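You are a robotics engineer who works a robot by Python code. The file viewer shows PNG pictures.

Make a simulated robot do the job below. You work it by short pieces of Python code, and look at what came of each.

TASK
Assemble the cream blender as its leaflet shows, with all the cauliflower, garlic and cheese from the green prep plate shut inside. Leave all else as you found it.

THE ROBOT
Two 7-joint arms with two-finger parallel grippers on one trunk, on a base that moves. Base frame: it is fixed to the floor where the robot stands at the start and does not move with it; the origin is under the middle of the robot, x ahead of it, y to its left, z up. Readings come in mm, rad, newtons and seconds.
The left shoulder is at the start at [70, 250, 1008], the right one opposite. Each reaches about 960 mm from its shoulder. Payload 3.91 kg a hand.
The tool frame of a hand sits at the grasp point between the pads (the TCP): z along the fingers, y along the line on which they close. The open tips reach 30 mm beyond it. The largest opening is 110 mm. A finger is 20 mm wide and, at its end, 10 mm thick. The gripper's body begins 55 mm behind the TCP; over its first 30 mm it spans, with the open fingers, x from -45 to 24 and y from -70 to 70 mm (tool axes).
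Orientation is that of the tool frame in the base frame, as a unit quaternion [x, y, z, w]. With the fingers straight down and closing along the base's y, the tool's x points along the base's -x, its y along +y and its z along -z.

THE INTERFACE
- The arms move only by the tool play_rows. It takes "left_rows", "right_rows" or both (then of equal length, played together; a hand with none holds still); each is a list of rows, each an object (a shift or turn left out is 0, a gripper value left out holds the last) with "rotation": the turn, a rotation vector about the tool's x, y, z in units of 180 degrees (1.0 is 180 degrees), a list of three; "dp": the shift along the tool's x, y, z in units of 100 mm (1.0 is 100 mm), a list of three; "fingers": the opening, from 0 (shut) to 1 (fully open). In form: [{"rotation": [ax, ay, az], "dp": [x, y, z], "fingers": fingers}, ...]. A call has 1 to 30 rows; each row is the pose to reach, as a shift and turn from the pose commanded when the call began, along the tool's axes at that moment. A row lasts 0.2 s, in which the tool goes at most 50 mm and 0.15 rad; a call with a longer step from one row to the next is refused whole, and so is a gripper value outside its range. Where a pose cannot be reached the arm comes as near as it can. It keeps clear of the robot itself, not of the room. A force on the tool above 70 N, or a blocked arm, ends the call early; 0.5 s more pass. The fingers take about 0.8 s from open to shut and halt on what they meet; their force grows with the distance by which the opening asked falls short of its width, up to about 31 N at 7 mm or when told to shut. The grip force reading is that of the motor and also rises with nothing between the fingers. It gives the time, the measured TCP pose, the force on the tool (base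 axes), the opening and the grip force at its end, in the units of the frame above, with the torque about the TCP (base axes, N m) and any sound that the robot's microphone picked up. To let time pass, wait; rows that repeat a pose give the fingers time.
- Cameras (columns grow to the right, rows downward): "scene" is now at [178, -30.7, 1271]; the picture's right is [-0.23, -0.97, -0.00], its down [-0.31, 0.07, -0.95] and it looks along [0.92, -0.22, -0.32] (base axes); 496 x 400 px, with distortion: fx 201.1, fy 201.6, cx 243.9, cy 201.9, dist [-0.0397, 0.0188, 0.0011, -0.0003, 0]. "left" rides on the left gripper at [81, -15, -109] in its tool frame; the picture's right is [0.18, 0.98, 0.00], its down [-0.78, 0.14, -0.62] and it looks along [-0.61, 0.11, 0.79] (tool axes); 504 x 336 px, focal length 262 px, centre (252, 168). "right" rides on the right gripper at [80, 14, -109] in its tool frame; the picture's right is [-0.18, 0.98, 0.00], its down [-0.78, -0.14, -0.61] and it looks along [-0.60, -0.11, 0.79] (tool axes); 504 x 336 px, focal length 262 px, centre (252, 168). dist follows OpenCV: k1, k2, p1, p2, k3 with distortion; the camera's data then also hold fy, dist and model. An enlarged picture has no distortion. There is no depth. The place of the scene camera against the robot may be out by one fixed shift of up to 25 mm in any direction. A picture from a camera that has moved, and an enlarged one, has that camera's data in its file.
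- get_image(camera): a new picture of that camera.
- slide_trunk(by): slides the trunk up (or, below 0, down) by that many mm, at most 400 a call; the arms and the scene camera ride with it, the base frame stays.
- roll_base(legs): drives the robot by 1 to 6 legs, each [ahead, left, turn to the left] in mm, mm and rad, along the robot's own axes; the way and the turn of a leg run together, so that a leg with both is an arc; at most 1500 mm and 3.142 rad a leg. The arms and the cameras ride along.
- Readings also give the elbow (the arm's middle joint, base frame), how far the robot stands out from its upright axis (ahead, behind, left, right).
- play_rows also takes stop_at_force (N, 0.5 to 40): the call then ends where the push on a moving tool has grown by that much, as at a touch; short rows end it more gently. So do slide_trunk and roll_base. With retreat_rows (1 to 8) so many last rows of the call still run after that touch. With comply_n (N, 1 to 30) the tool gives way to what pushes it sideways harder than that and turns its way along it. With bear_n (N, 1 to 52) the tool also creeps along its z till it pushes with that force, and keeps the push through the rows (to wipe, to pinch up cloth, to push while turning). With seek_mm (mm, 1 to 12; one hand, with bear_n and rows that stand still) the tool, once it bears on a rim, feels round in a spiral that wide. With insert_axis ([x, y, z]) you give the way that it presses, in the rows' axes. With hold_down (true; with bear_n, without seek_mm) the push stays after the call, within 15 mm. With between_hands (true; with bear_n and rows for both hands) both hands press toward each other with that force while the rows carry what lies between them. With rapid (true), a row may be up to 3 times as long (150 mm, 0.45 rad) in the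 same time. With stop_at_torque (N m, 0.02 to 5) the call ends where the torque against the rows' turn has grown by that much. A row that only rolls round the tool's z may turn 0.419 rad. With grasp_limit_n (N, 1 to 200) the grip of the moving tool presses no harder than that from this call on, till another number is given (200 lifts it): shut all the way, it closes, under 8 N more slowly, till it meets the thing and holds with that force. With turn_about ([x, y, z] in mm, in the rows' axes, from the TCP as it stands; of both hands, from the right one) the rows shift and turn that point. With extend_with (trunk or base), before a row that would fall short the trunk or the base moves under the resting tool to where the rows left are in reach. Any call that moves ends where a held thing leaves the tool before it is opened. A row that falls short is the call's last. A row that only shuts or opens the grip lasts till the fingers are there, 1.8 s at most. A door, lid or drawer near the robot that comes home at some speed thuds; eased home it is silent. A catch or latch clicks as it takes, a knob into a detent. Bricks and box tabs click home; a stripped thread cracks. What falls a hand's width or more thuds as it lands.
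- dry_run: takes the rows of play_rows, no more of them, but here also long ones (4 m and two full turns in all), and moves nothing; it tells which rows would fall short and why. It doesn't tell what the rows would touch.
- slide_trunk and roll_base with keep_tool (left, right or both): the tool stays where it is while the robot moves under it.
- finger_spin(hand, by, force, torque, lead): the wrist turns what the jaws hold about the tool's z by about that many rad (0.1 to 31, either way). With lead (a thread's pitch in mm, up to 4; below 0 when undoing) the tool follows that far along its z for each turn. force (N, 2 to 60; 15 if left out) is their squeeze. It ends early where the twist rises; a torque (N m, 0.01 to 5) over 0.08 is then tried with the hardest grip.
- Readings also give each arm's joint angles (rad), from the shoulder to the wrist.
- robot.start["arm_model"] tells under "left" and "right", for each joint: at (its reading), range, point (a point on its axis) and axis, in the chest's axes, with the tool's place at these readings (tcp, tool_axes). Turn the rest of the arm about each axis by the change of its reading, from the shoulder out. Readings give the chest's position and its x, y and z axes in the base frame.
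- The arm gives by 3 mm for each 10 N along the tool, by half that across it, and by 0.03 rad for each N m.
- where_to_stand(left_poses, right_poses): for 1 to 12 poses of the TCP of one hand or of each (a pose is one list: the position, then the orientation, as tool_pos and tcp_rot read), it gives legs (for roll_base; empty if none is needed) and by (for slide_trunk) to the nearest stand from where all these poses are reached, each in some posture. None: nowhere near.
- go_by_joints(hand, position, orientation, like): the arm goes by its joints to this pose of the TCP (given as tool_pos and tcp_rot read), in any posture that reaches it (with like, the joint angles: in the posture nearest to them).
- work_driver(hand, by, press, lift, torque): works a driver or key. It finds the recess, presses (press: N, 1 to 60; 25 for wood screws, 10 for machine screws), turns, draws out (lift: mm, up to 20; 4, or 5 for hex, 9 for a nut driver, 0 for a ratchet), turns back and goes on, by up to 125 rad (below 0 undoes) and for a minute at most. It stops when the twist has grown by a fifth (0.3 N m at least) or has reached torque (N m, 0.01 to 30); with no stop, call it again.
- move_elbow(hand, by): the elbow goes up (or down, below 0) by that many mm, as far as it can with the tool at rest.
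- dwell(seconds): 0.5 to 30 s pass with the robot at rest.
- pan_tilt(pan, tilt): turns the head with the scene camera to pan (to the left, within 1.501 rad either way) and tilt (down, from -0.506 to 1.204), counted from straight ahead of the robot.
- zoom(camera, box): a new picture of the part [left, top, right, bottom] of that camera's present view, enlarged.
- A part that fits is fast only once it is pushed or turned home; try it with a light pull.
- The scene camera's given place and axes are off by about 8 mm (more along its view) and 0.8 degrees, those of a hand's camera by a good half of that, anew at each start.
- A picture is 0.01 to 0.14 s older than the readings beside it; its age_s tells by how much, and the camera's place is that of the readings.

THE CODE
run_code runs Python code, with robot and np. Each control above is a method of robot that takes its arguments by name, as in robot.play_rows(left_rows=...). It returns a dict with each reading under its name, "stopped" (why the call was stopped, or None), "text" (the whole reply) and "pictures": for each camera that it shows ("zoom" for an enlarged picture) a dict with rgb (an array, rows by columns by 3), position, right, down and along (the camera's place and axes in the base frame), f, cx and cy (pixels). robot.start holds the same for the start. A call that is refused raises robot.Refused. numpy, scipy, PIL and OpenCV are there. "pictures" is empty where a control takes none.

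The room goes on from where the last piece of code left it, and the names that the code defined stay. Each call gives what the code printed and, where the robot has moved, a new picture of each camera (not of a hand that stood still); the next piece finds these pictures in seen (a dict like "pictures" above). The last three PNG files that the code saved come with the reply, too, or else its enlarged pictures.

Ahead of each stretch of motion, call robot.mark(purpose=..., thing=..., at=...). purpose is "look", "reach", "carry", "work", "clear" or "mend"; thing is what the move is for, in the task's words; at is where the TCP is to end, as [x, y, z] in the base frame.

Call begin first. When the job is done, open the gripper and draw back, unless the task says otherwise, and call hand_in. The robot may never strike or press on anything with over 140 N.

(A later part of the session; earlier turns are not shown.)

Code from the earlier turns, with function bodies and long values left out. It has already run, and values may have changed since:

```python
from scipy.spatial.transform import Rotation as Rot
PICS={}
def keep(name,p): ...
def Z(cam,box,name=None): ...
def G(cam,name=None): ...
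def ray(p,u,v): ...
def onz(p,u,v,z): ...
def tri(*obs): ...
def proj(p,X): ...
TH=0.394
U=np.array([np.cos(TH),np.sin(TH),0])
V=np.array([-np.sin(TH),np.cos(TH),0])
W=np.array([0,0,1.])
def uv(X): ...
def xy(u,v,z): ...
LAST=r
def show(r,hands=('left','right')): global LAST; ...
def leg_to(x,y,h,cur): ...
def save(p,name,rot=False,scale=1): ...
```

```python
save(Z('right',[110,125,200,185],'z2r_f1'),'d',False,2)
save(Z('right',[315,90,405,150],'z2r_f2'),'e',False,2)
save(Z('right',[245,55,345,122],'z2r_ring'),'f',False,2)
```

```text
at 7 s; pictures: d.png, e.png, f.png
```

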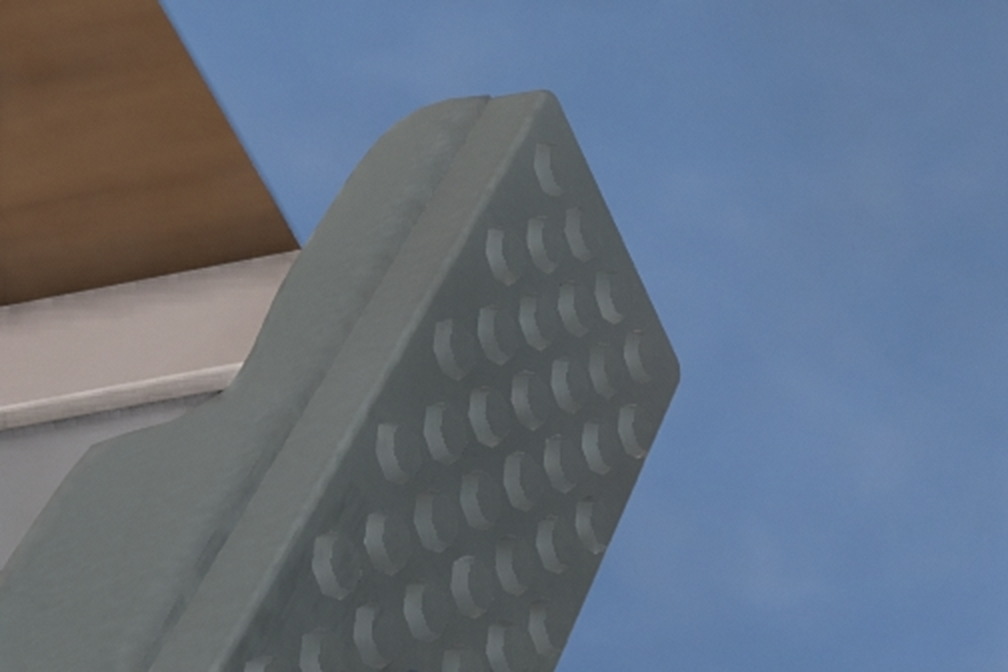

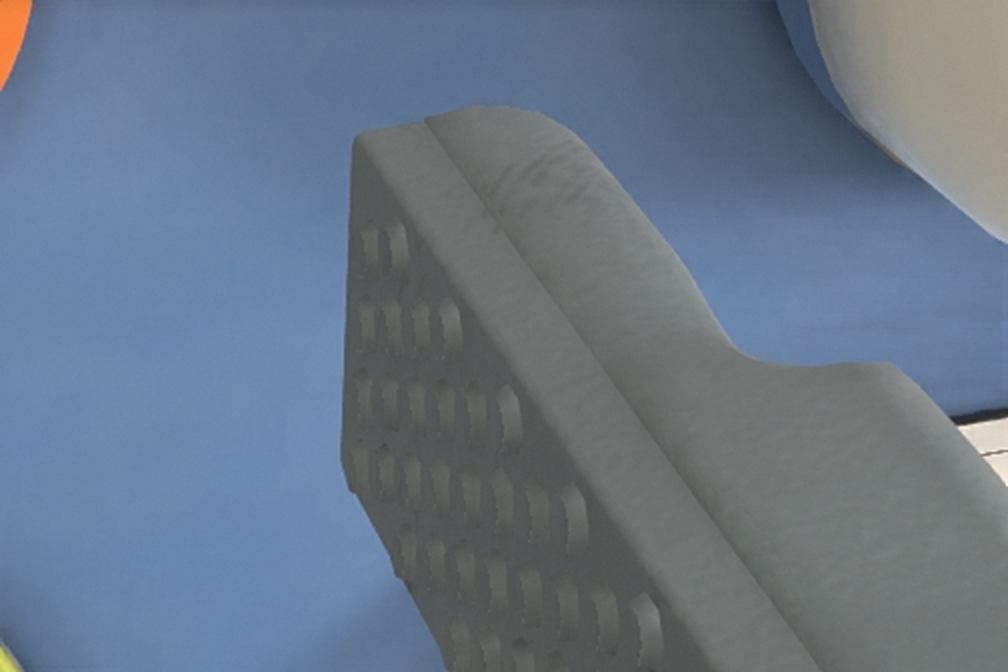

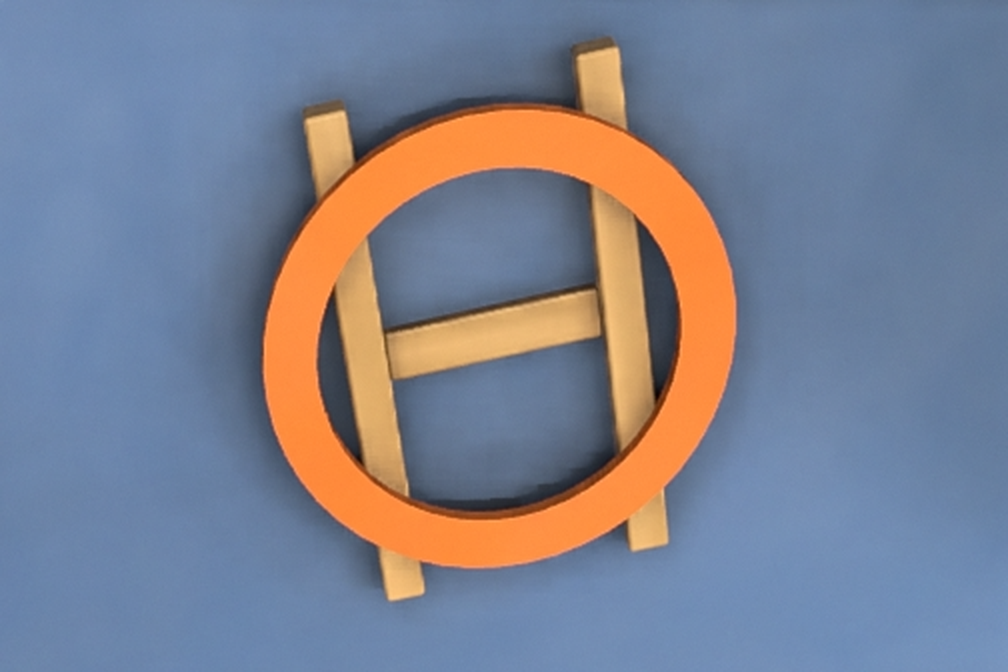

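```python
from scipy.optimize import least_squares
print(LAST['left_tcp_rot'].tolist() if hasattr(LAST['left_tcp_rot'],'tolist') else LAST['left_tcp_rot'])
def camR(p): 
    M=np.stack([p['right'],p['down'],p['along']],1).astype(float);u_,s_,v_=np.linalg.svd(M);return u_@v_
MOUNT={}
for h in ('left','right'):
    L=[]
    for rr,pp in ((robot.start,PICS['s0_'+h]),(LAST,PICS['s2_'+h])):
        R=Rot.from_quat(rr[h+'_tcp_rot']).as_matrix();t=np.array(rr[h+'_tool_pos'])
        L.append((R.T@(pp['position']-t),R.T@camR(pp)))
        print(h,L[-1][0].tolist(),np.round(L[-1][1],4).tolist())
    MOUNT[h]=(np.mean([l[0] for l in L],0),Rot.from_matrix([l[1] for l in L]).mean().as_matrix())
CAMOF={}
def camof(n):
    if n in CAMOF: return CAMOF[n]
    p=PICS[n]
    if 'cam' in p: return p['cam']
    raise Exception(n)
for n in PICS:
    PICS[n]['cam']='scene' if PICS[n]['rgb'].shape[1]==496 else ('left' if ('left' in n or n.startswith('zl') or n.startswith('z2l')) else 'right')
def Z(cam,box,name=None):
    p=robot.zoom(camera=cam,box=[float(b) for b in box])['pictures']['zoom'];p['cam']=cam
    if name: PICS[name]=p
    return p
def G(cam,name=None):
    p=robot.get_image(camera=cam)['pictures'][cam];p['cam']=cam
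    if name: PICS[name]=p
    return p
def toolpic(n):
    p=dict(PICS[n] if isinstance(n,str) else n);t,R=MOUNT[p['cam']]
    p.update(position=t,right=R[:,0],down=R[:,1],along=R[:,2]);return p
FING=[('z2l_f1',1,-1,651,147),('z2l_f1',-1,-1,666,478),('z2l_f2',1,1,400,124),('z2l_f2',-1,1,281,404),
('z2r_f1',1,-1,551,86),('z2r_f1',-1,-1,682,373),('z2r_f2',1,1,353,134),('z2r_f2',-1,1,341,466)]
for n,sx,sy,u,v in FING: print(n,proj(toolpic(n),[10*sx,55*sy,30])*2,u,v)
save(Z('scene',[410,325,490,399],'z2s_ring'),'a',False,2)
save(Z('scene',[385,250,496,330],'z2s_plate'),'b',False,2)
save(Z('left',[0,90,135,185],'z2l_plate'),'c',False,2)
```

```text
[-0.193, 0.981, 0.0, -0.001]
left [81.21466337067328, -12.685336629326741, -107.26337067325866] [[0.1779, -0.7741, -0.6075], [0.9841, 0.1402, 0.1094], [0.0005, -0.6173, 0.7867]]
left [80.35963009610738, -13.61528174459864, -108.44774757380634] [[0.1786, -0.7759, -0.6051], [0.9839, 0.1404, 0.1103], [-0.0006, -0.615, 0.7885]]
right [81.60000000000002, 16.30000000000001, -110.0] [[-0.1796, -0.7755, -0.6052], [0.9837, -0.1416, -0.1105], [-0.0, -0.6152, 0.7883]]
right [81.43220469422859, 15.392916024086672, -109.76731833707446] [[-0.1764, -0.7779, -0.6032], [0.9843, -0.138, -0.1099], [0.0023, -0.6131, 0.79]]
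z2l_f1 [[629.4 100.5]] 651 147
z2l_f1 [[645.6 440.7]] 666 478
z2l_f2 [[409.5 103.5]] 400 124
z2l_f2 [[277.4 395.7]] 281 404
z2r_f1 [[559.  110.2]] 551 86
z2r_f1 [[690.9 398.3]] 682 373
z2r_f2 [[303.4 170.3]] 353 134
z2r_f2 [[292.4 504.9]] 341 466
at 7 s; pictures: a.png, b.png, c.png
```

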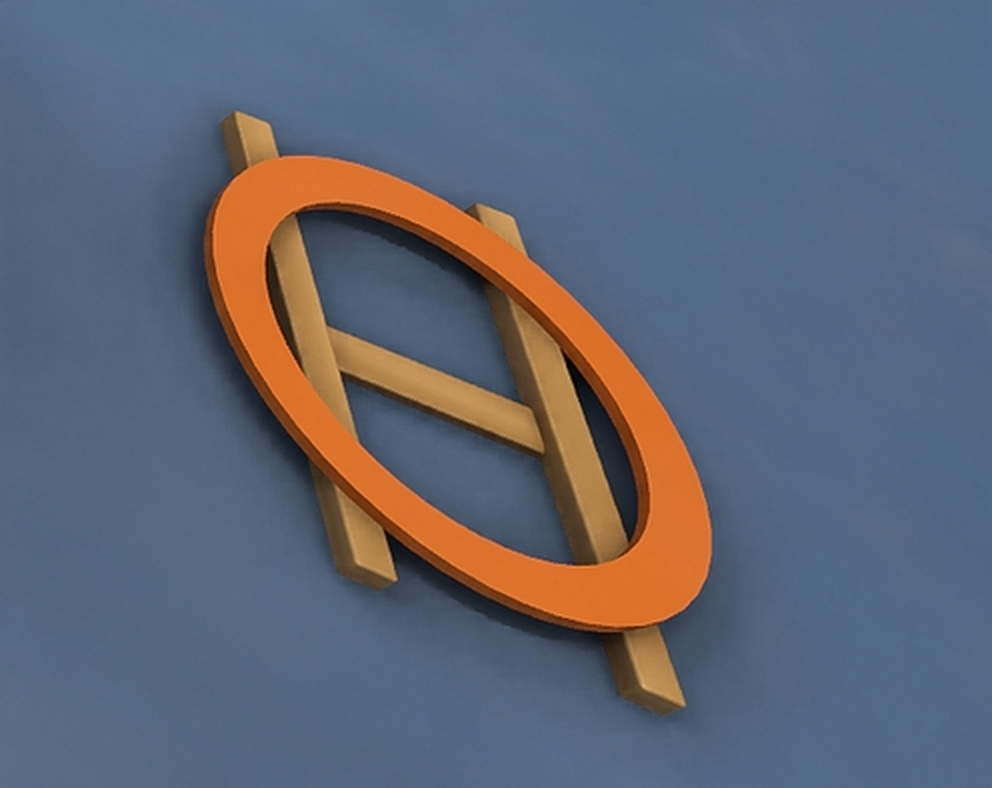

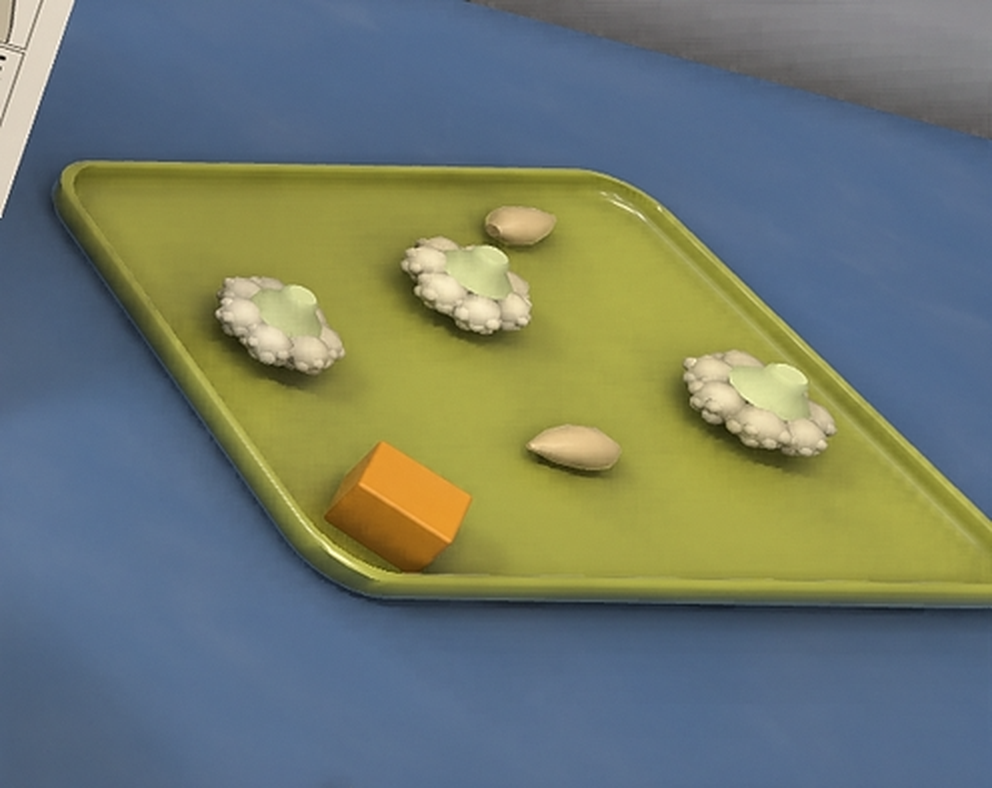

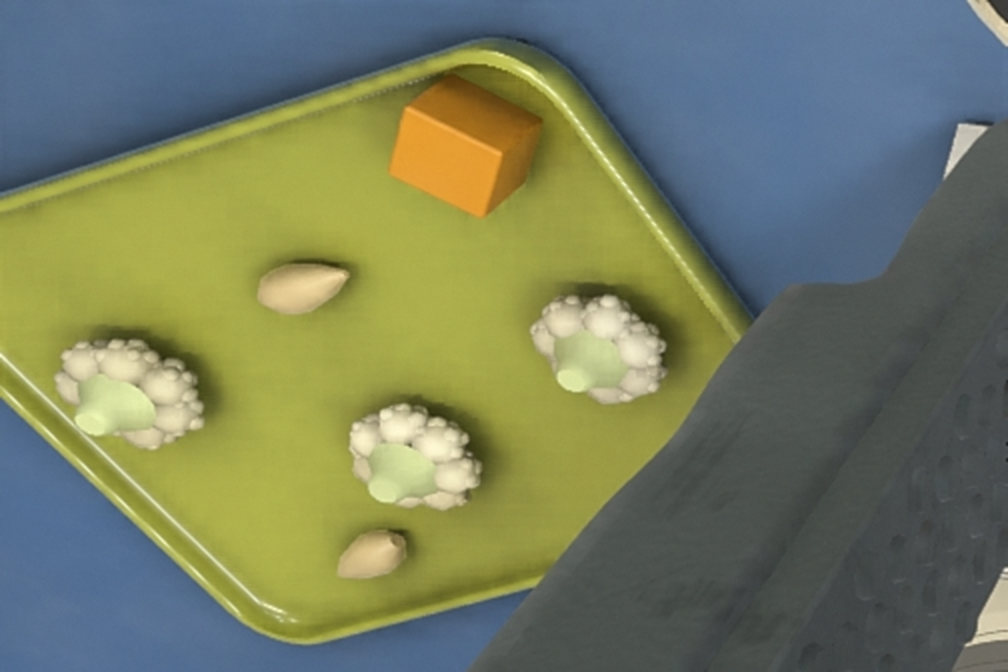

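```python
OBS=[]
def ob(n,scale=2,rot=False,**pts):
    for k,(u,v) in pts.items():
        u,v=u/scale,v/scale
        if rot: H,Wd=PICS[n]['rgb'].shape[:2];u,v=Wd-u,H-v
        OBS.append((n,k,u,v))
ob('z2l_base',h0=(508,282),h1=(571,326),h2=(573,396),h3=(514,423),h4=(451,381),h5=(447,311))
ob('z2r_base',h0=(818,273),h1=(879,297),h2=(856,367),h3=(777,413),h4=(718,391),h5=(737,323))
ob('z2s_base',h0=(476,447),h5=(546,441),h4=(546,379),h3=(480,325),h2=(413,331),h1=(410,391))
ob('z2l_base',hc=(510.7,353.2));ob('z2r_base',hc=(797.5,344));ob('z2s_base',hc=(478.5,385.7))
ob('z0_base',1,hc=(174,181));ob('z1_base',1,hc=(320,151))
ob('z2r_ring',rfr=(305,118),rfl=(345,110),rbr=(388,601),rbl=(425,596),lfr=(578,54),lfl=(618,46),lbr=(631,551),lbl=(668,545))
ob('z2s_ring',lbl=(237,111),lbr=(271,123),lfl=(354,561),lfr=(394,578),rbl=(478,203),rbr=(514,216),rfl=(641,688),rfr=(686,705))
ob('z2l_ring',rbr=(310,457),rbl=(348,461),lbr=(552,487),lbl=(588,491))
ob('z2s_plate',cbl=(383,441),cbr=(472,497),cfr=(451,544),cfl=(358,484),C1=(300,296),C2=(490,256),C3=(789,375))
ob('z2l_plate',cfr=(406,107),cfl=(503,152),cbl=(483,218),cbr=(389,173),C1=(573,379),C2=(386,489),C3=(92,423))
ob('z2r_plate',2,True,cbl=(343,402),cbr=(426,416),cfr=(398,486),cfl=(312,470),C1=(269,268),C2=(476,118),C3=(731,113))
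ob('z2l_f2',leafL=(274,86));ob('z2_jar',leafL=(740,678));ob('zl_lid',1,leafL=(463,297));ob('z1_jar',1,leafL=(384,195));ob('z0_jar',1,leafL=(381,173))
CAL={c:np.zeros(6) for c in ('left','right','scene')};CAL['shift']=np.zeros(3)
SHOT={}
def shotkey(p): return (p['cam'],)+tuple(np.round(p['position'],1))
def corr(p,cal=None,shot=None,tool=False):
    if isinstance(p,str): p=PICS[p]
    cal=cal or CAL; shot=SHOT if shot is None else shot
    c=cal[p['cam']].copy()
    if not tool: c=c+shot.get(shotkey(p),0)
    if tool: p=toolpic(p)
    R=camR(p);q=dict(p)
    q['position']=np.array(p['position'])+R@c[:3]
    if p['cam']=='scene':
        hd=0 if p['position'][1]>-100 and p['position'][2]<1300 else TH
        q['position']=q['position']+Rot.from_euler('z',hd).apply(cal['shift'])
    R=R@Rot.from_rotvec(c[3:]).as_matrix()
    q.update(right=R[:,0],down=R[:,1],along=R[:,2]);return q
PTS={};KNOWN={}
def BA(verbose=True):
    names=sorted({o[1] for o in OBS}); names=[n for n in names if len({shotkey(PICS[o[0]]) for o in OBS if o[1]==n})>1 or n in KNOWN]
    O=[o for o in OBS if o[1] in names]
    shots=sorted({shotkey(PICS[o[0]]) for o in O})
    X0=[PTS[n] if n in PTS else (KNOWN[n][0] if n in KNOWN else tri(*[(o[0],o[2],o[3]) for o in O if o[1]==n])[0]) for n in names]
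    x0=np.concatenate([np.zeros(21+3+6*len(shots)),np.ravel(X0)])
    bypic={}
    for o in O: bypic.setdefault(o[0],[]).append(o)
    def unpack(x):
        cal={'left':x[0:6],'right':x[6:12],'scene':x[12:18],'shift':x[18:21]}
        sh={s:x[24+6*i:30+6*i] for i,s in enumerate(shots)}
        P=dict(zip(names,x[24+6*len(shots):].reshape(-1,3)));return cal,x[21:24],sh,P
    def res(x,detail=False):
        cal,fg,sh,P=unpack(x);r=[];D=[]
        for n,os_ in bypic.items():
            q=corr(n,cal,sh);e=proj(q,[P[o[1]] for o in os_])-np.array([[o[2],o[3]] for o in os_]);r.append(e.ravel()/max(0.7,q['f']/1200))
            D.append((n,np.abs(e).max()))
        for n,sx,sy,u,v in FING:
            e=proj(corr(n,cal,sh,True),[(10+fg[0])*sx,(55+fg[1])*sy,30+fg[2]])[0]-[u/2,v/2];r.append(e/2.5);D.append((n,np.abs(e).max()))
        sg=np.array([3,3,3,.005,.005,.005])
        r+=[cal['left']/sg,cal['right']/sg,cal['scene']/(2*sg),cal['shift']/12,fg/np.array([.5,.5,.7])]
        for s in shots: r.append(sh[s]/np.array([.6,.6,.6,.0012,.0012,.0012]))
        for n,(X,sg_) in KNOWN.items():
            if n in P: r.append((P[n]-X)/np.array(sg_))
        if detail: return D
        return np.concatenate(r)
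    sc=np.ones(len(x0))
    for i in [0,6,12]+[24+6*k for k in range(len(shots))]: sc[i+3:i+6]=.003
    s=least_squares(res,x0,x_scale=sc,loss='soft_l1',f_scale=2)
    cal,fg,sh,P=unpack(s.x);CAL.update(cal);SHOT.clear();SHOT.update(sh);PTS.update(P)
    cov=np.linalg.inv(s.jac.T@s.jac);sd=np.sqrt(np.diag(cov))
    if verbose:
        print('cost',s.cost,len(s.fun),'fing',fg)
        for i,c in enumerate(('left','right','scene')): print(c,cal[c][:3],np.round(np.degrees(cal[c][3:]),2).tolist(),'sd',sd[6*i:6*i+3],np.round(np.degrees(sd[6*i+3:6*i+6]),2).tolist())
        print('shift',cal['shift'])
        print([(n,round(e,1)) for n,e in res(s.x,True) if e>1.5])
    return dict(zip(names,sd[24+6*len(shots):].reshape(-1,3)))
sd=BA()
for n in PTS: print(n,uv(PTS[n]),sd[n])
```

```text
cost 23.135330401208794 214 fing [-0.3  0.1 -0.1]
left [-0.6 -1.9 -2.5] [-0.27, -0.02, 0.56] sd [0.5 0.7 1.4] [0.17, 0.15, 0.11]
right [-0.1  1.5  4.3] [0.11, -0.31, 0.0] sd [0.6 0.7 1.3] [0.18, 0.2, 0.09]
scene [-2.2 -0.6 21. ] [-0.19, -0.34, -1.23] sd [3.1 5.1 3.4] [0.17, 0.14, 0.12]
shift [ -8.5   1.  -17. ]
[('z2l_f1', np.float64(1.7)), ('z2l_f1', np.float64(2.6)), ('z2r_f2', np.float64(1.6)), ('z2r_f2', np.float64(1.5))]
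C1 [ 771.7 -657.6  836.1] [2.2 1.2 2.5]
C2 [ 824.7 -725.5  835.7] [2.6 1.3 2.7]
C3 [ 811.9 -806.7  836. ] [2.8 1.4 2.8]
cbl [ 723.3 -675.6  828.5] [2.  1.2 2.5]
cbr [ 713.6 -698.8  827.5] [2.  1.2 2.5]
cfl [ 701.3 -665.1  827.4] [1.9 1.1 2.4]
cfr [ 691.6 -688.8  826.5] [1.9 1.2 2.4]
h0 [ 531.1 -436.   924.1] [1.1 0.7 1.9]
h1 [ 538.  -422.9  924.5] [1.1 0.7 1.9]
h2 [ 553.  -422.4  924.5] [1.1 0.7 1.9]
h3 [ 560.9 -435.2  924.5] [1.2 0.7 1.9]
h4 [ 553.8 -448.5  924.3] [1.1 0.7 1.9]
h5 [ 539.  -448.9  924.1] [1.1 0.7 1.9]
hc [ 545.7 -435.7  924.4] [1.1 0.7 1.8]
lbl [ 601.7 -653.4  807.2] [1.6 1.1 2.3]
lbr [ 602.  -660.7  807.2] [1.6 1.1 2.3]
leafL [ 676.7 -125.8  804.1] [1.7 1.2 2.2]
lfl [ 502.9 -656.9  805.6] [1.3 1.1 2.3]
lfr [ 503.1 -664.   805.7] [1.4 1.1 2.3]
rbl [ 603.7 -703.1  807.1] [1.6 1.2 2.4]
rbr [ 603.9 -710.5  807.1] [1.7 1.2 2.4]
rfl [ 504.5 -707.   805.7] [1.4 1.1 2.4]
rfr [ 504.8 -714.3  806.2] [1.4 1.2 2.4]
at 7 s; pictures: none, as the robot has not moved
```

```python
def tri2(*obs,scale=2): 
    x,e=tri(*[(corr(n),u/scale,v/scale) for n,u,v in obs]);return uv(x),e
def on(n,u,v,z,scale=2): return uv(onz(corr(n),u/scale,v/scale,z))
for a,b in [((450,33),(904,48)),((455,84),(896,93)),((186,298),(521,398)),((231,306),(560,394)),((198,364),(502,462)),((238,365),(546,451)),((483,606),(733,611)),((480,639),(724,642))]:
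    print(tri2(('z2l_base',*a),('z2r_base',*b)))
c=uv(PTS['hc'])
for q in [(450,33),(455,84),(519,47),(517,95),(756,380),(797,382),(753,437),(793,444),(535,613),(537,646),(483,606),(480,639),(238,365),(198,364),(231,306),(186,298)]:
    d=on('z2l_base',*q,935.5)-c;print(q,round(np.hypot(d[0],d[1]),1),round(np.degrees(np.arctan2(d[1],d[0])),1))
save(Z('left',[335,100,504,222],'z2l_jar'),'a',False,2)
save(Z('left',[240,20,375,110],'z2l_lid'),'b',False,2)
save(Z('scene',[240,255,320,319],'z2s_lid'),'c',False,2)
```

```text
(array([ 484.1, -443.6,  936.5]), [0.4, 0.4])
(array([ 492.3, -442.7,  937. ]), [0.0, 0.0])
(array([ 540.4, -497.4,  938.2]), [0.2, 0.2])
(array([ 541.2, -489.1,  937. ]), [0.1, 0.1])
(array([ 554.5, -497.2,  936.9]), [0.2, 0.2])
(array([ 553.4, -489. ,  937. ]), [0.3, 0.3])
(array([ 600.1, -439.9,  936.7]), [0.4, 0.4])
(array([ 607.5, -440.4,  937.8]), [0.0, 0.0])
(450, 33) 62.3 -172.5
(455, 84) 53.7 -172.0
(519, 47) 61.7 175.7
(517, 95) 53.4 175.5
(756, 380) 53.8 97.1
(797, 382) 62.4 97.0
(753, 437) 53.9 84.1
(793, 444) 62.5 84.8
(535, 613) 54.8 7.6
(537, 646) 63.1 7.0
(483, 606) 54.7 -4.6
(480, 639) 63.2 -4.8
(238, 365) 54.4 -81.6
(198, 364) 62.7 -81.7
(231, 306) 54.1 -94.4
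(186, 298) 63.0 -93.9
at 7 s; pictures: a.png, b.png, c.png
```

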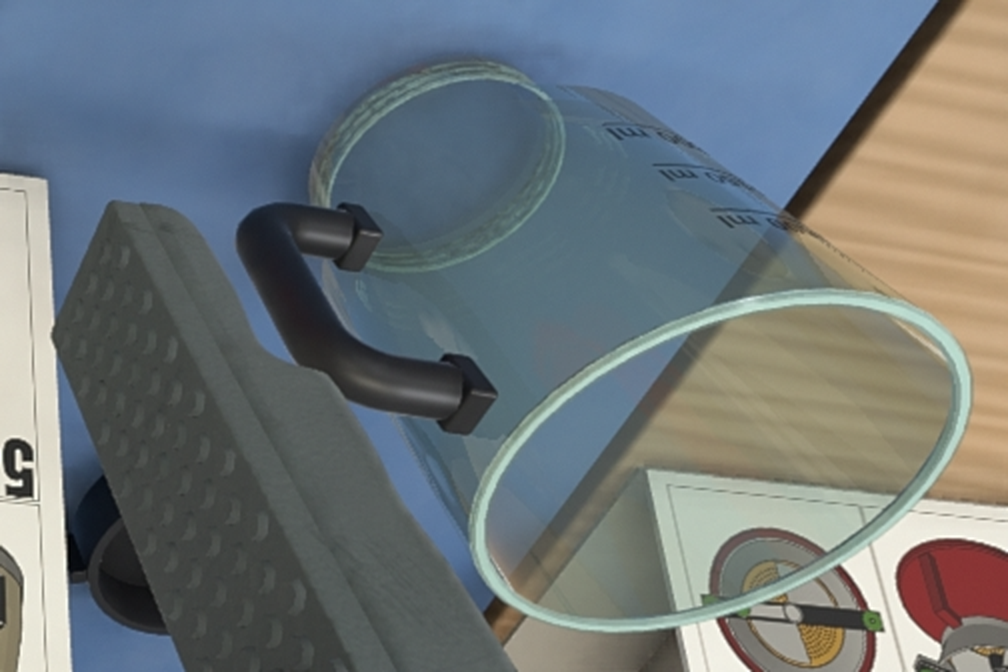

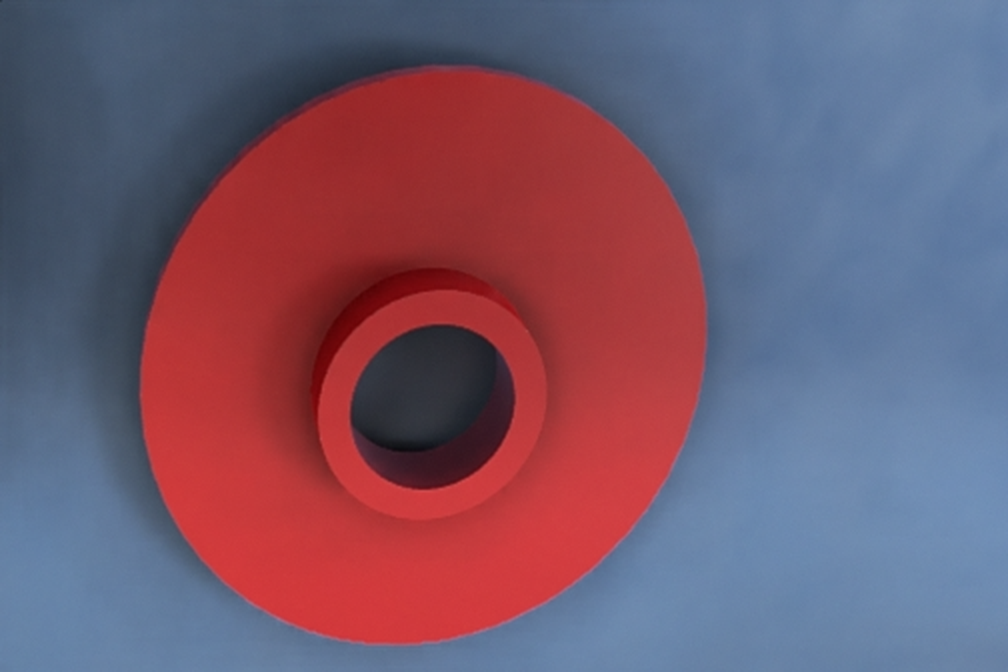

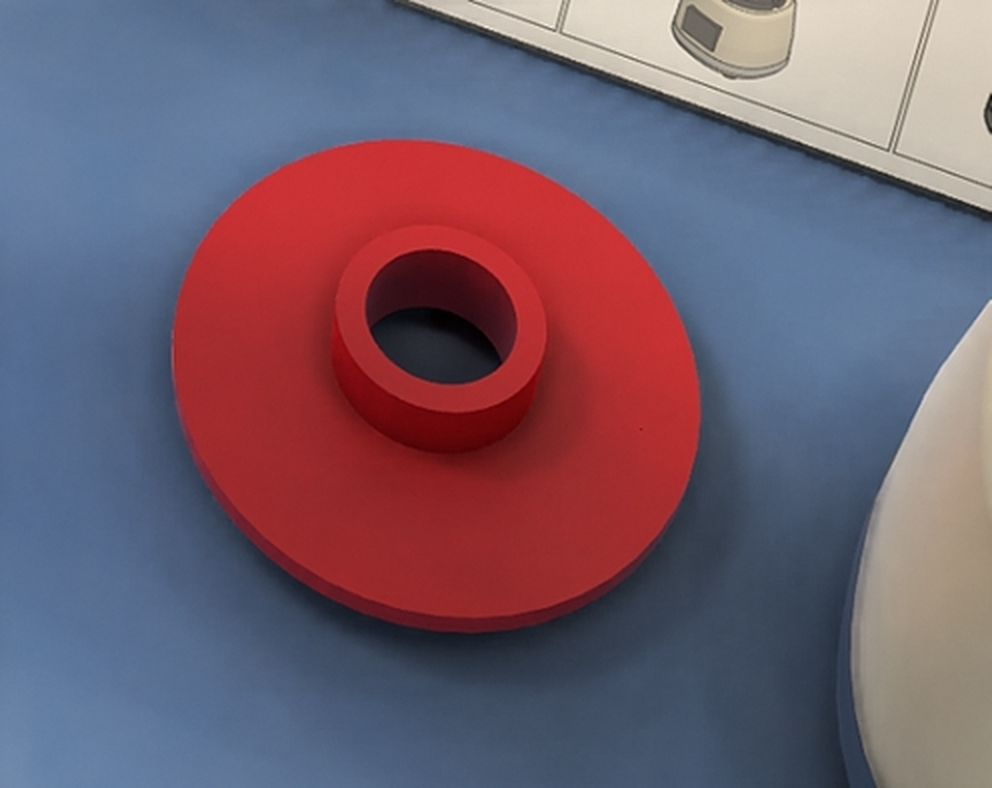

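```python
def circ(obs,z=None,r=None,scale=2,z0=850):
    rays=[ray(corr(n),u/scale,v/scale) for n,pts in obs.items() for u,v in pts]
    O=np.array([uv(o) for o,d in rays]);D=np.array([uv(d) for o,d in rays])
    def P(zz): return O+D*((zz-O[:,2])/D[:,2])[:,None]
    p=P(z if z is not None else z0);c=p.mean(0)
    def res(x):
        zz=z if z is not None else x[2];rr=r if r is not None else x[3]
        q=P(zz);return np.hypot(q[:,0]-x[0],q[:,1]-x[1])-rr
    s=least_squares(res,[c[0],c[1],c[2],np.linalg.norm(p-c,axis=1).mean()])
    x=s.x.copy()
    if z is not None:x[2]=z
    if r is not None:x[3]=r
    return x,round(float(np.sqrt(np.mean(s.fun**2))),2)
jar_top={'z2l_jar':[(471,535),(500,600),(600,632),(720,619),(860,551),(940,470),(971,385),(920,305),(820,289),(680,314),(550,390)],'z2_jar':[(116,220),(160,295),(280,334),(420,314),(523,200),(470,118),(350,93),(200,122)]}
print('jar top',circ(jar_top,z0=980))
jar_neck={'z2l_jar':[(329,200),(380,118),(470,77),(540,92),(562,140)],'z2_jar':[(231,585),(260,530),(360,497),(440,520),(466,575),(430,635),(330,663),(255,635)]}
print('jar neck top',circ(jar_neck))
print('jar bottom',circ({'z2l_jar':[(309,190),(360,105),(470,60)],'z2_jar':[(265,675),(335,695),(420,676),(465,620)]},z=802))
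lid_hub={'z2l_lid':[(318,415),(360,320),(440,289),(520,320),(547,395),(505,485),(420,520),(345,490)],'z2s_lid':[(335,305),(370,243),(430,225),(510,255),(547,330),(520,390),(450,412),(370,380)]}
lid_hole={'z2l_lid':[(350,412),(380,347),(440,324),(514,400),(422,490)],'z2s_lid':[(365,308),(432,249),(517,325),(450,384)]}
lid_rim={'z2l_lid':[(140,380),(220,180),(450,69),(640,150),(707,330),(620,545),(400,645),(220,578)],'z2s_lid':[(174,340),(240,195),(400,139),(600,212),(700,410),(640,555),(470,618),(260,530)]}
print('lid hub',circ(lid_hub),'hole',circ(lid_hole),'rim',circ(lid_rim))
ring_o={'z2r_ring':[(263,365),(340,190),(520,109),(680,165),(737,315),(660,490),(480,568),(330,515)],'z2l_ring':[(97,90),(170,290),(300,405),(460,459),(598,320),(520,115)],'z2s_ring':[(212,235),(300,155),(500,235),(712,535),(620,627),(400,520)]}
ring_i={'z2r_ring':[(318,360),(380,222),(515,167),(681,320),(485,519)],'z2l_ring':[(157,120),(270,21),(543,290),(445,407)],'z2s_ring':[(265,260),(330,203),(650,500),(585,566)]}
print('ring',circ(ring_o),circ(ring_i))
col_top={'z2_jar':[(525,238),(560,212),(625,202),(700,222),(738,270),(715,318),(660,342)],'z2l_jar':[(119,518),(97,548),(89,580),(105,613),(150,632)]}
print('collar',circ(col_top),circ(col_top,r=52))
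for q in [(628,198),(755,276),(625,352)]: print(on('z2_jar',*q,832))
print('leaf',on('z2_leaf',26,497,802))
for q in [(141,31),(968,210)]:
    o,d=ray(corr('z2_leaf'),q[0]/2,q[1]/2);o=uv(o);d=uv(d);print([o+d*(z-o[2])/d[2] for z in (1000,1040,1080)])
print(tri2(('z2_leaf',968,210),('z0_leaf',367*2,29*2),('z1_leaf',469*2,48*2)), on('z2l_f1',398,140,803))
print('handle',tri2(('z2l_jar',497,395),('z2_jar',503,284)),tri2(('z2l_jar',382,232),('z2_jar',497,481)))
save(Z('left',[444,20,504,85],'z2l_blade'),'a',False,2)
save(Z('scene',[155,250,200,286],'z2s_blade'),'b',False,2)
save(Z('scene',[225,195,270,231],'z2s_col'),'c',False,2)
```

```text
jar top (array([642.4,  21.6, 995.1,  68.9]), 1.21)
jar neck top (array([643.3,  23.1, 819.1,  44.4]), 0.53)
jar bottom (array([645.4,  25.7, 802. ,  46.6]), 0.97)
lid hub (array([ 553.1, -238.5,  838. ,   27.7]), 0.32) hole (array([ 553.1, -238.4,  838.1,   19.9]), 0.29) rim (array([ 552.8, -238.5,  820.1,   69.9]), 0.27)
ring (array([ 553. , -683.5,  811.8,   45.1]), 0.43) (array([ 553. , -683.7,  811.4,   34.8]), 0.18)
collar (array([842.5,   2.3, 838.6,  52. ]), 0.99) (array([842.5,   2.4, 838.5,  52. ]), 0.99)
[902.6  28.9 832. ]
[874.1 -48.  832. ]
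[799.1 -19.2 832. ]
leaf [ 680.1 -126.1  802. ]
[array([ 953.1,  -88.4, 1000. ]), array([ 875.4, -110.2, 1040. ]), array([ 797.8, -132. , 1080. ])]
[array([ 959.7, -587.6, 1000. ]), array([ 881.4, -560.3, 1040. ]), array([ 803.1, -533. , 1080. ])]
(array([ 831.5, -542.6, 1066. ]), [0.5, 0.4, 0.1]) [ 684.6 -546.7  803. ]
handle (array([623.6, -57.9, 998.5]), [3.3, 3.3]) (array([621.2, -56.3, 916. ]), [3.4, 3.4])
at 7 s; pictures: a.png, b.png, c.png
```

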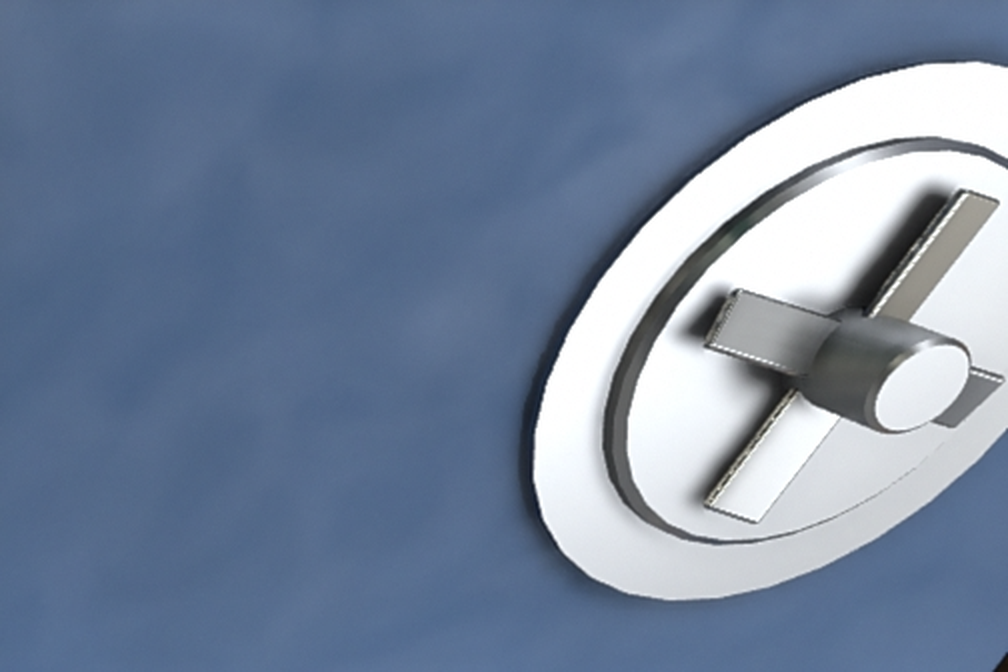

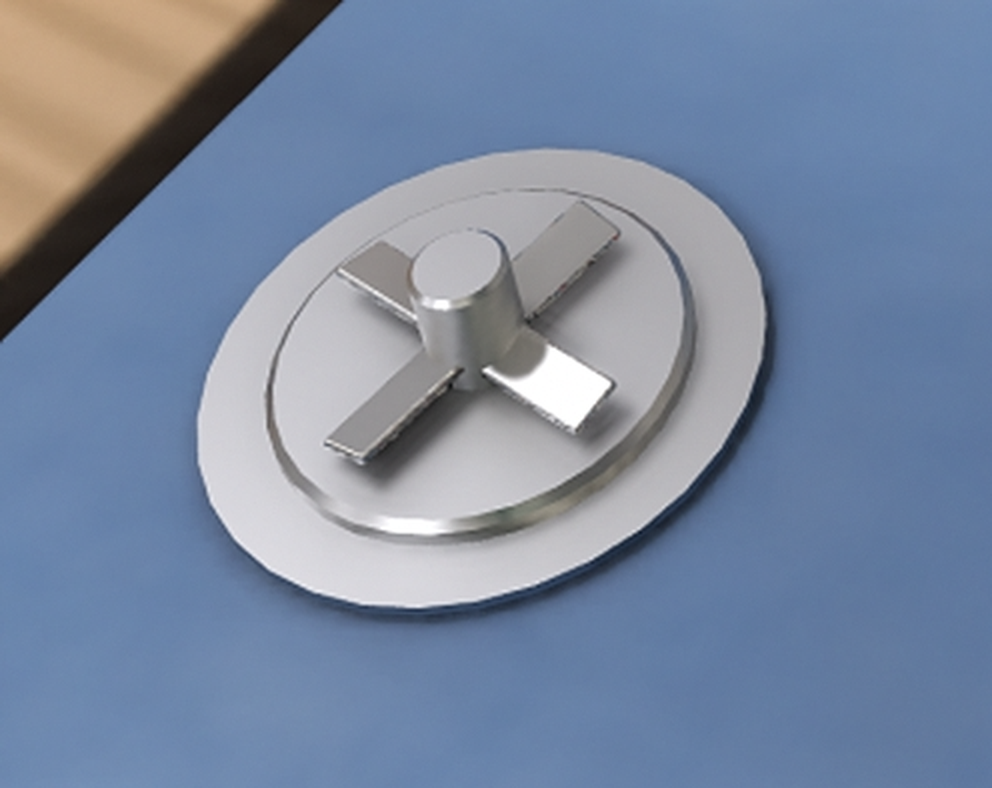

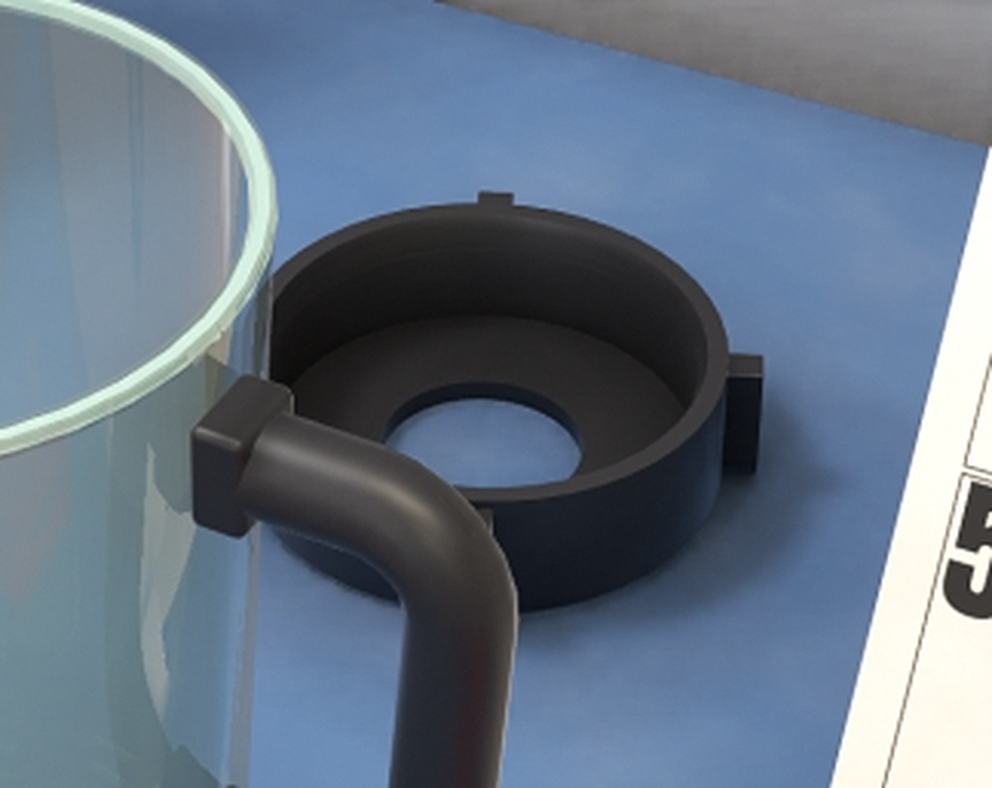

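```python
RT=np.stack([U,V,W],1)
def Rdown(yaw_deg=0):  # tool orientation in table frame
    return Rot.from_euler('z',yaw_deg,degrees=True)*Rot.from_matrix(np.diag([-1.,1,-1]))
RTr=Rot.from_matrix(RT)
def pose(h,r=None):
    r=r or LAST
    return uv(r[h+'_tool_pos']),RTr.inv()*Rot.from_quat(r[h+'_tcp_rot'])
def yaw_of(R):
    y=R.as_matrix()[:,1];return np.degrees(np.arctan2(-y[0],y[1]))
def to_rows(h,poses,fing=None,start=None):
    p0,R0=start or pose(h);rows=[];prev=np.zeros(3)
    for i,(p,R) in enumerate(poses):
        rv=(R0.inv()*R).as_rotvec();a=np.linalg.norm(rv)
        if a>1e-6:
            alt=rv*(1-2*np.pi/a)
            if np.linalg.norm(alt-prev)<np.linalg.norm(rv-prev): rv=alt
        prev=rv
        row={'dp':(R0.inv().apply(np.array(p)-p0)/100).tolist(),'rotation':(rv/np.pi).tolist()}
        if fing is not None:
            f=fing[i] if hasattr(fing,'__len__') else fing
            if f is not None: row['fingers']=float(np.clip(f/110,0,1))
        rows.append(row)
    return rows
def path(h,wps,v=44,w=0.135,blend=50,start=None,n=None):
    p0,R0=start or pose(h)
    P=[p0]+[np.array(x[0],float) for x in wps];Rs=[R0]+[x[1] for x in wps]
    L=[np.linalg.norm(P[i+1]-P[i]) for i in range(len(P)-1)];S=np.concatenate([[0],np.cumsum(np.maximum(L,1e-3))])
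    if Rs[-1] is None: Rs[-1]=[x for x in Rs if x is not None][-1]
    ki=[i for i,x in enumerate(Rs) if x is not None]
    from scipy.spatial.transform import Slerp
    sl=Slerp(S[ki],Rot.concatenate([Rs[i] for i in ki]))
    ss=np.unique(np.concatenate([np.linspace(S[i],S[i+1],200) for i in range(len(L))]))
    lin=lambda s:np.stack([np.interp(s,S,np.array(P)[:,k]) for k in range(3)],-1)
    X=lin(ss)
    for i in range(1,len(P)-1):
        bi=blend[i-1] if hasattr(blend,'__len__') else blend
        b=min(bi,L[i-1]/2,L[i]/2)
        if b<1: continue
        m=(ss>S[i]-b)&(ss<S[i]+b);t=((ss[m]-S[i]+b)/(2*b))[:,None]
        X[m]=(1-t)**2*lin(S[i]-b)+2*t*(1-t)*P[i]+t**2*lin(S[i]+b)
    RR=sl(ss);dt=np.maximum(np.linalg.norm(np.diff(X,axis=0),axis=1)/v,(RR[:-1].inv()*RR[1:]).magnitude()/w)
    T=np.concatenate([[0],np.cumsum(dt+1e-9)])
    def prof(n):
        k=np.arange(n);return np.minimum(1,np.minimum((k+1)/2.,(n-k)/2.5))
    if n is None:
        n=1
        while prof(n).sum()<T[-1]: n+=1
    tt=np.cumsum(prof(n));tt=tt/tt[-1]*T[-1];s=np.clip(np.interp(tt,T,ss),0,S[-1])
    return [(np.array([np.interp(si,ss,X[:,k]) for k in range(3)]),sl(si)) for si in s]
def go(h,wps,fing=None,v=44,w=0.135,blend=50,**kw):
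    ps=path(h,wps,v,w,blend)
    for i in range(0,len(ps),30):
        st=None if i==0 else ps[i-1]
        r=robot.play_rows(**{h+'_rows':to_rows(h,ps[i:i+30],fing,st)},**kw)
        show(r,(h,));extra(r)
        if r['stopped']: break
    return r
STD=set(robot.start.keys())
def extra(r):
    for k in r:
        if k not in STD: print('   ',k,':',r[k])
def dry(h,wps,**kw):
    ps=[(np.array(p,float),R) for p,R in wps]
    r=robot.dry_run(**{h+'_rows':to_rows(h,ps)});print(r['text']);return r
def mark(purpose,thing,p): robot.mark(purpose=purpose,thing=thing,at=[float(a) for a in xy(*p)])
AM=robot.start['arm_model']
def fk(h,q,r=None):
    r=r or LAST;m=AM[h];R=np.eye(3);t=np.zeros(3);pts=[]
    for i in range(7):
        p=np.array(m['point'][i]);a=np.array(m['axis'][i]);a=a/np.linalg.norm(a)
        pts.append(R@p+t);Ri=Rot.from_rotvec(a*(q[i]-m['at'][i])).as_matrix()
        t=R@(p-Ri@p)+t;R=R@Ri
    pts.append(R@np.array(m['tcp'])+t)
    C=np.array(r['chest axes']).T;c=np.array(r['chest position'])
    return np.array([uv(C@p+c) for p in pts]),Rot.from_matrix(RT.T@C@R@np.array(m['tool_axes']).T)
print(fk('left',LAST['left_joint angles'])[0],pose('left')[0])
def P7(p,R): return xy(*p).tolist()+(RTr*R).as_quat().tolist()
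print(robot.where_to_stand(left_poses=[P7((850,5,850),Rdown(-10)),P7((546,-436,980),Rdown(-33)),P7((480,110,845),Rdown(0)),P7((546,-436,1250),Rdown(-30))],right_poses=[P7((850,-740,835),Rdown(0)),P7((546,-436,1200),Rdown(30)),P7((553,-683,835),Rdown(0))])['text'])
print('front edge',on('s2_scene',139,284,800,1),on('s2_scene',350,398,800,1),'back',on('z2_jar',435,64,800),on('z2s_plate',990,138,800),'right',on('s2_right',75,38,800,1))
bl_top={'z2l_blade':[(875,403),(900,360),(945,344),(970,370),(940,413),(900,431)],'z2s_blade':[(413,270),(435,238),(475,229),(502,252),(485,285),(440,298)]}
bl_rim={'z2l_blade':[(533,450),(600,275),(780,115),(960,61),(670,601),(570,565),(900,522)],'z2s_blade':[(196,440),(270,270),(540,149),(700,190),(765,310),(660,515),(400,608),(250,555)]}
bl_boss={'z2l_blade':[(604,430),(700,240),(920,137),(720,545)],'z2s_blade':[(265,410),(540,187),(696,320),(420,543)]}
print(circ(bl_top),circ(bl_rim),circ(bl_boss))
for a,b in [((705,506),(620,234)),((757,523),(583,200)),((961,190),(360,458)),((999,201),(324,443)),((736,289),(577,428)),((705,345),(615,383))]: print(tri2(('z2l_blade',*a),('z2s_blade',*b)))
```

```text
[[  67.4 -195.4 1206.2]
 [  67.9 -119.8 1206.2]
 [ 180.7  -79.3 1211.5]
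 [ 449.7   -1.7 1232.8]
 [ 476.  -105.9 1286.4]
 [ 490.3 -332.9 1394. ]
 [ 490.5 -333.  1339. ]
 [ 490.7 -333.2 1204. ]] [ 493.6 -335.4 1202.6]
legs: [[225.0, 0.0, 0.0]]
by: 0.0
front edge [359.4 170.5 800. ] [ 373.7 -478.8  800. ] back [1009.8  196.2  800. ] [1038.3 -961.9  800. ] right [  392.4 -1053.3   800. ]
(array([469.3, 102.1, 829.4,   7.1]), 0.62) (array([469.4, 102.4, 803. ,  45.7]), 0.55) (array([469.3, 102. , 805.3,  35. ]), 0.88)
(array([496.5,  95.6, 810.6]), [0.4, 0.4])
(array([496.9, 103.1, 814.9]), [0.3, 0.3])
(array([441.7, 101.3, 812.6]), [0.8, 0.8])
(array([442.1, 109.8, 811.3]), [0.4, 0.4])
(array([462.2,  74.9, 811.8]), [0.7, 0.7])
(array([471.2,  74.5, 813.1]), [0.6, 0.6])
at 7 s; pictures: scene
```

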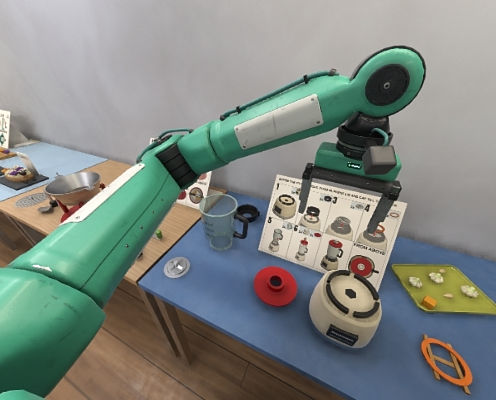

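```python
mark('reach','collar',(835,0,1090))
show(robot.roll_base(legs=[[150,0,0]]))
show(robot.slide_trunk(by=80))
print(LAST['robot x, y, heading'],uv(LAST['chest position']))
d=dry('left',[((700,-100,1220),Rdown(-5)),((835,0,1090),Rdown(-12)),((850,5,850),Rdown(-12))])
r=go('left',[((760,-40,1210),None),((835,0,1090),Rdown(-12))])
print(fk('left',LAST['left_joint angles'])[0])
```

```text
t 9.0 stopped=None
 left uvz [ 648.7 -338.8 1200.8] F(uvz) [0.8 0.  0.4] T [0.01, 0.0, 0.0] gap 110.0 grip 0.0 q [1.62, 0.35, -1.12, 1.8, 1.73, -2.01, 1.5]
 right uvz [ 583.1 -744.6 1193.3] F(uvz) [0.2 0.1 1.2] T [0.0, 0.01, 0.01] gap 110.1 grip 0.1 q [1.62, 1.23, -1.1, 2.09, -1.27, 2.01, -2.21]
t 10.5 stopped=None
 left uvz [ 647.  -338.3 1281.1] F(uvz) [-0.4  0.1  0.3] T [0.0, 0.02, 0.0] gap 110.0 grip 0.1 q [1.62, 0.35, -1.12, 1.8, 1.73, -2.01, 1.5]
 right uvz [ 580.6 -744.9 1272.6] F(uvz) [0.3 0.1 0.5] T [-0.02, -0.01, -0.01] gap 110.1 grip 0.0 q [1.63, 1.24, -1.1, 2.09, -1.27, 2.01, -2.21]
[279.1, -286.3, 0.384] [ 151.3 -374.8 1285.4]
every row is in reach
t 13.6 stopped=None
 left uvz [ 835.9    0.4 1090.6] F(uvz) [-0.3  0.2  0.2] T [-0.05, -0.01, 0.0] gap 110.0 grip 0.1 q [1.54, 0.86, -1.52, 1.35, 1.54, -1.59, 0.3]
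    left joints allow a turn about the tool's z of : [3.142, -2.618]
[[ 219.5 -198.  1283.6]
 [ 220.2 -122.4 1283.6]
 [ 299.7  -32.6 1280.7]
 [ 500.2  163.9 1274.6]
 [ 613.4  123.8 1277. ]
 [ 833.2    1.8 1283.1]
 [ 833.4    1.6 1228.1]
 [ 833.6    1.2 1093.1]]
at 14 s; pictures: scene, right, left
```

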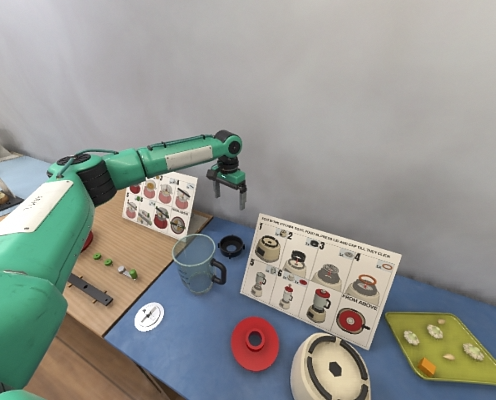

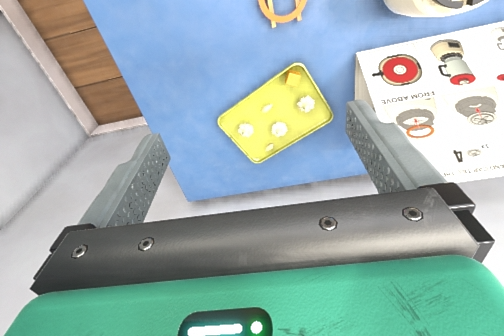

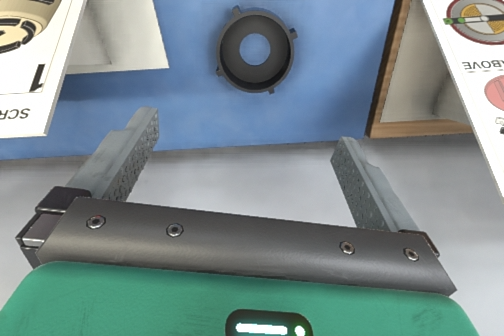

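```python
for k in seen: seen[k]['cam']=k;PICS['s3_'+k]=seen[k]
save(Z('scene',[65,235,155,310],'z3s_wood'),'a',False,2)
save(Z('left',[180,0,330,100],'z3l_col'),'b',False,2)
save(Z('scene',[235,205,410,350],'z3s_leaf'),'c',False,2)
```

```text
at 14 s; pictures: a.png, b.png, c.png
```

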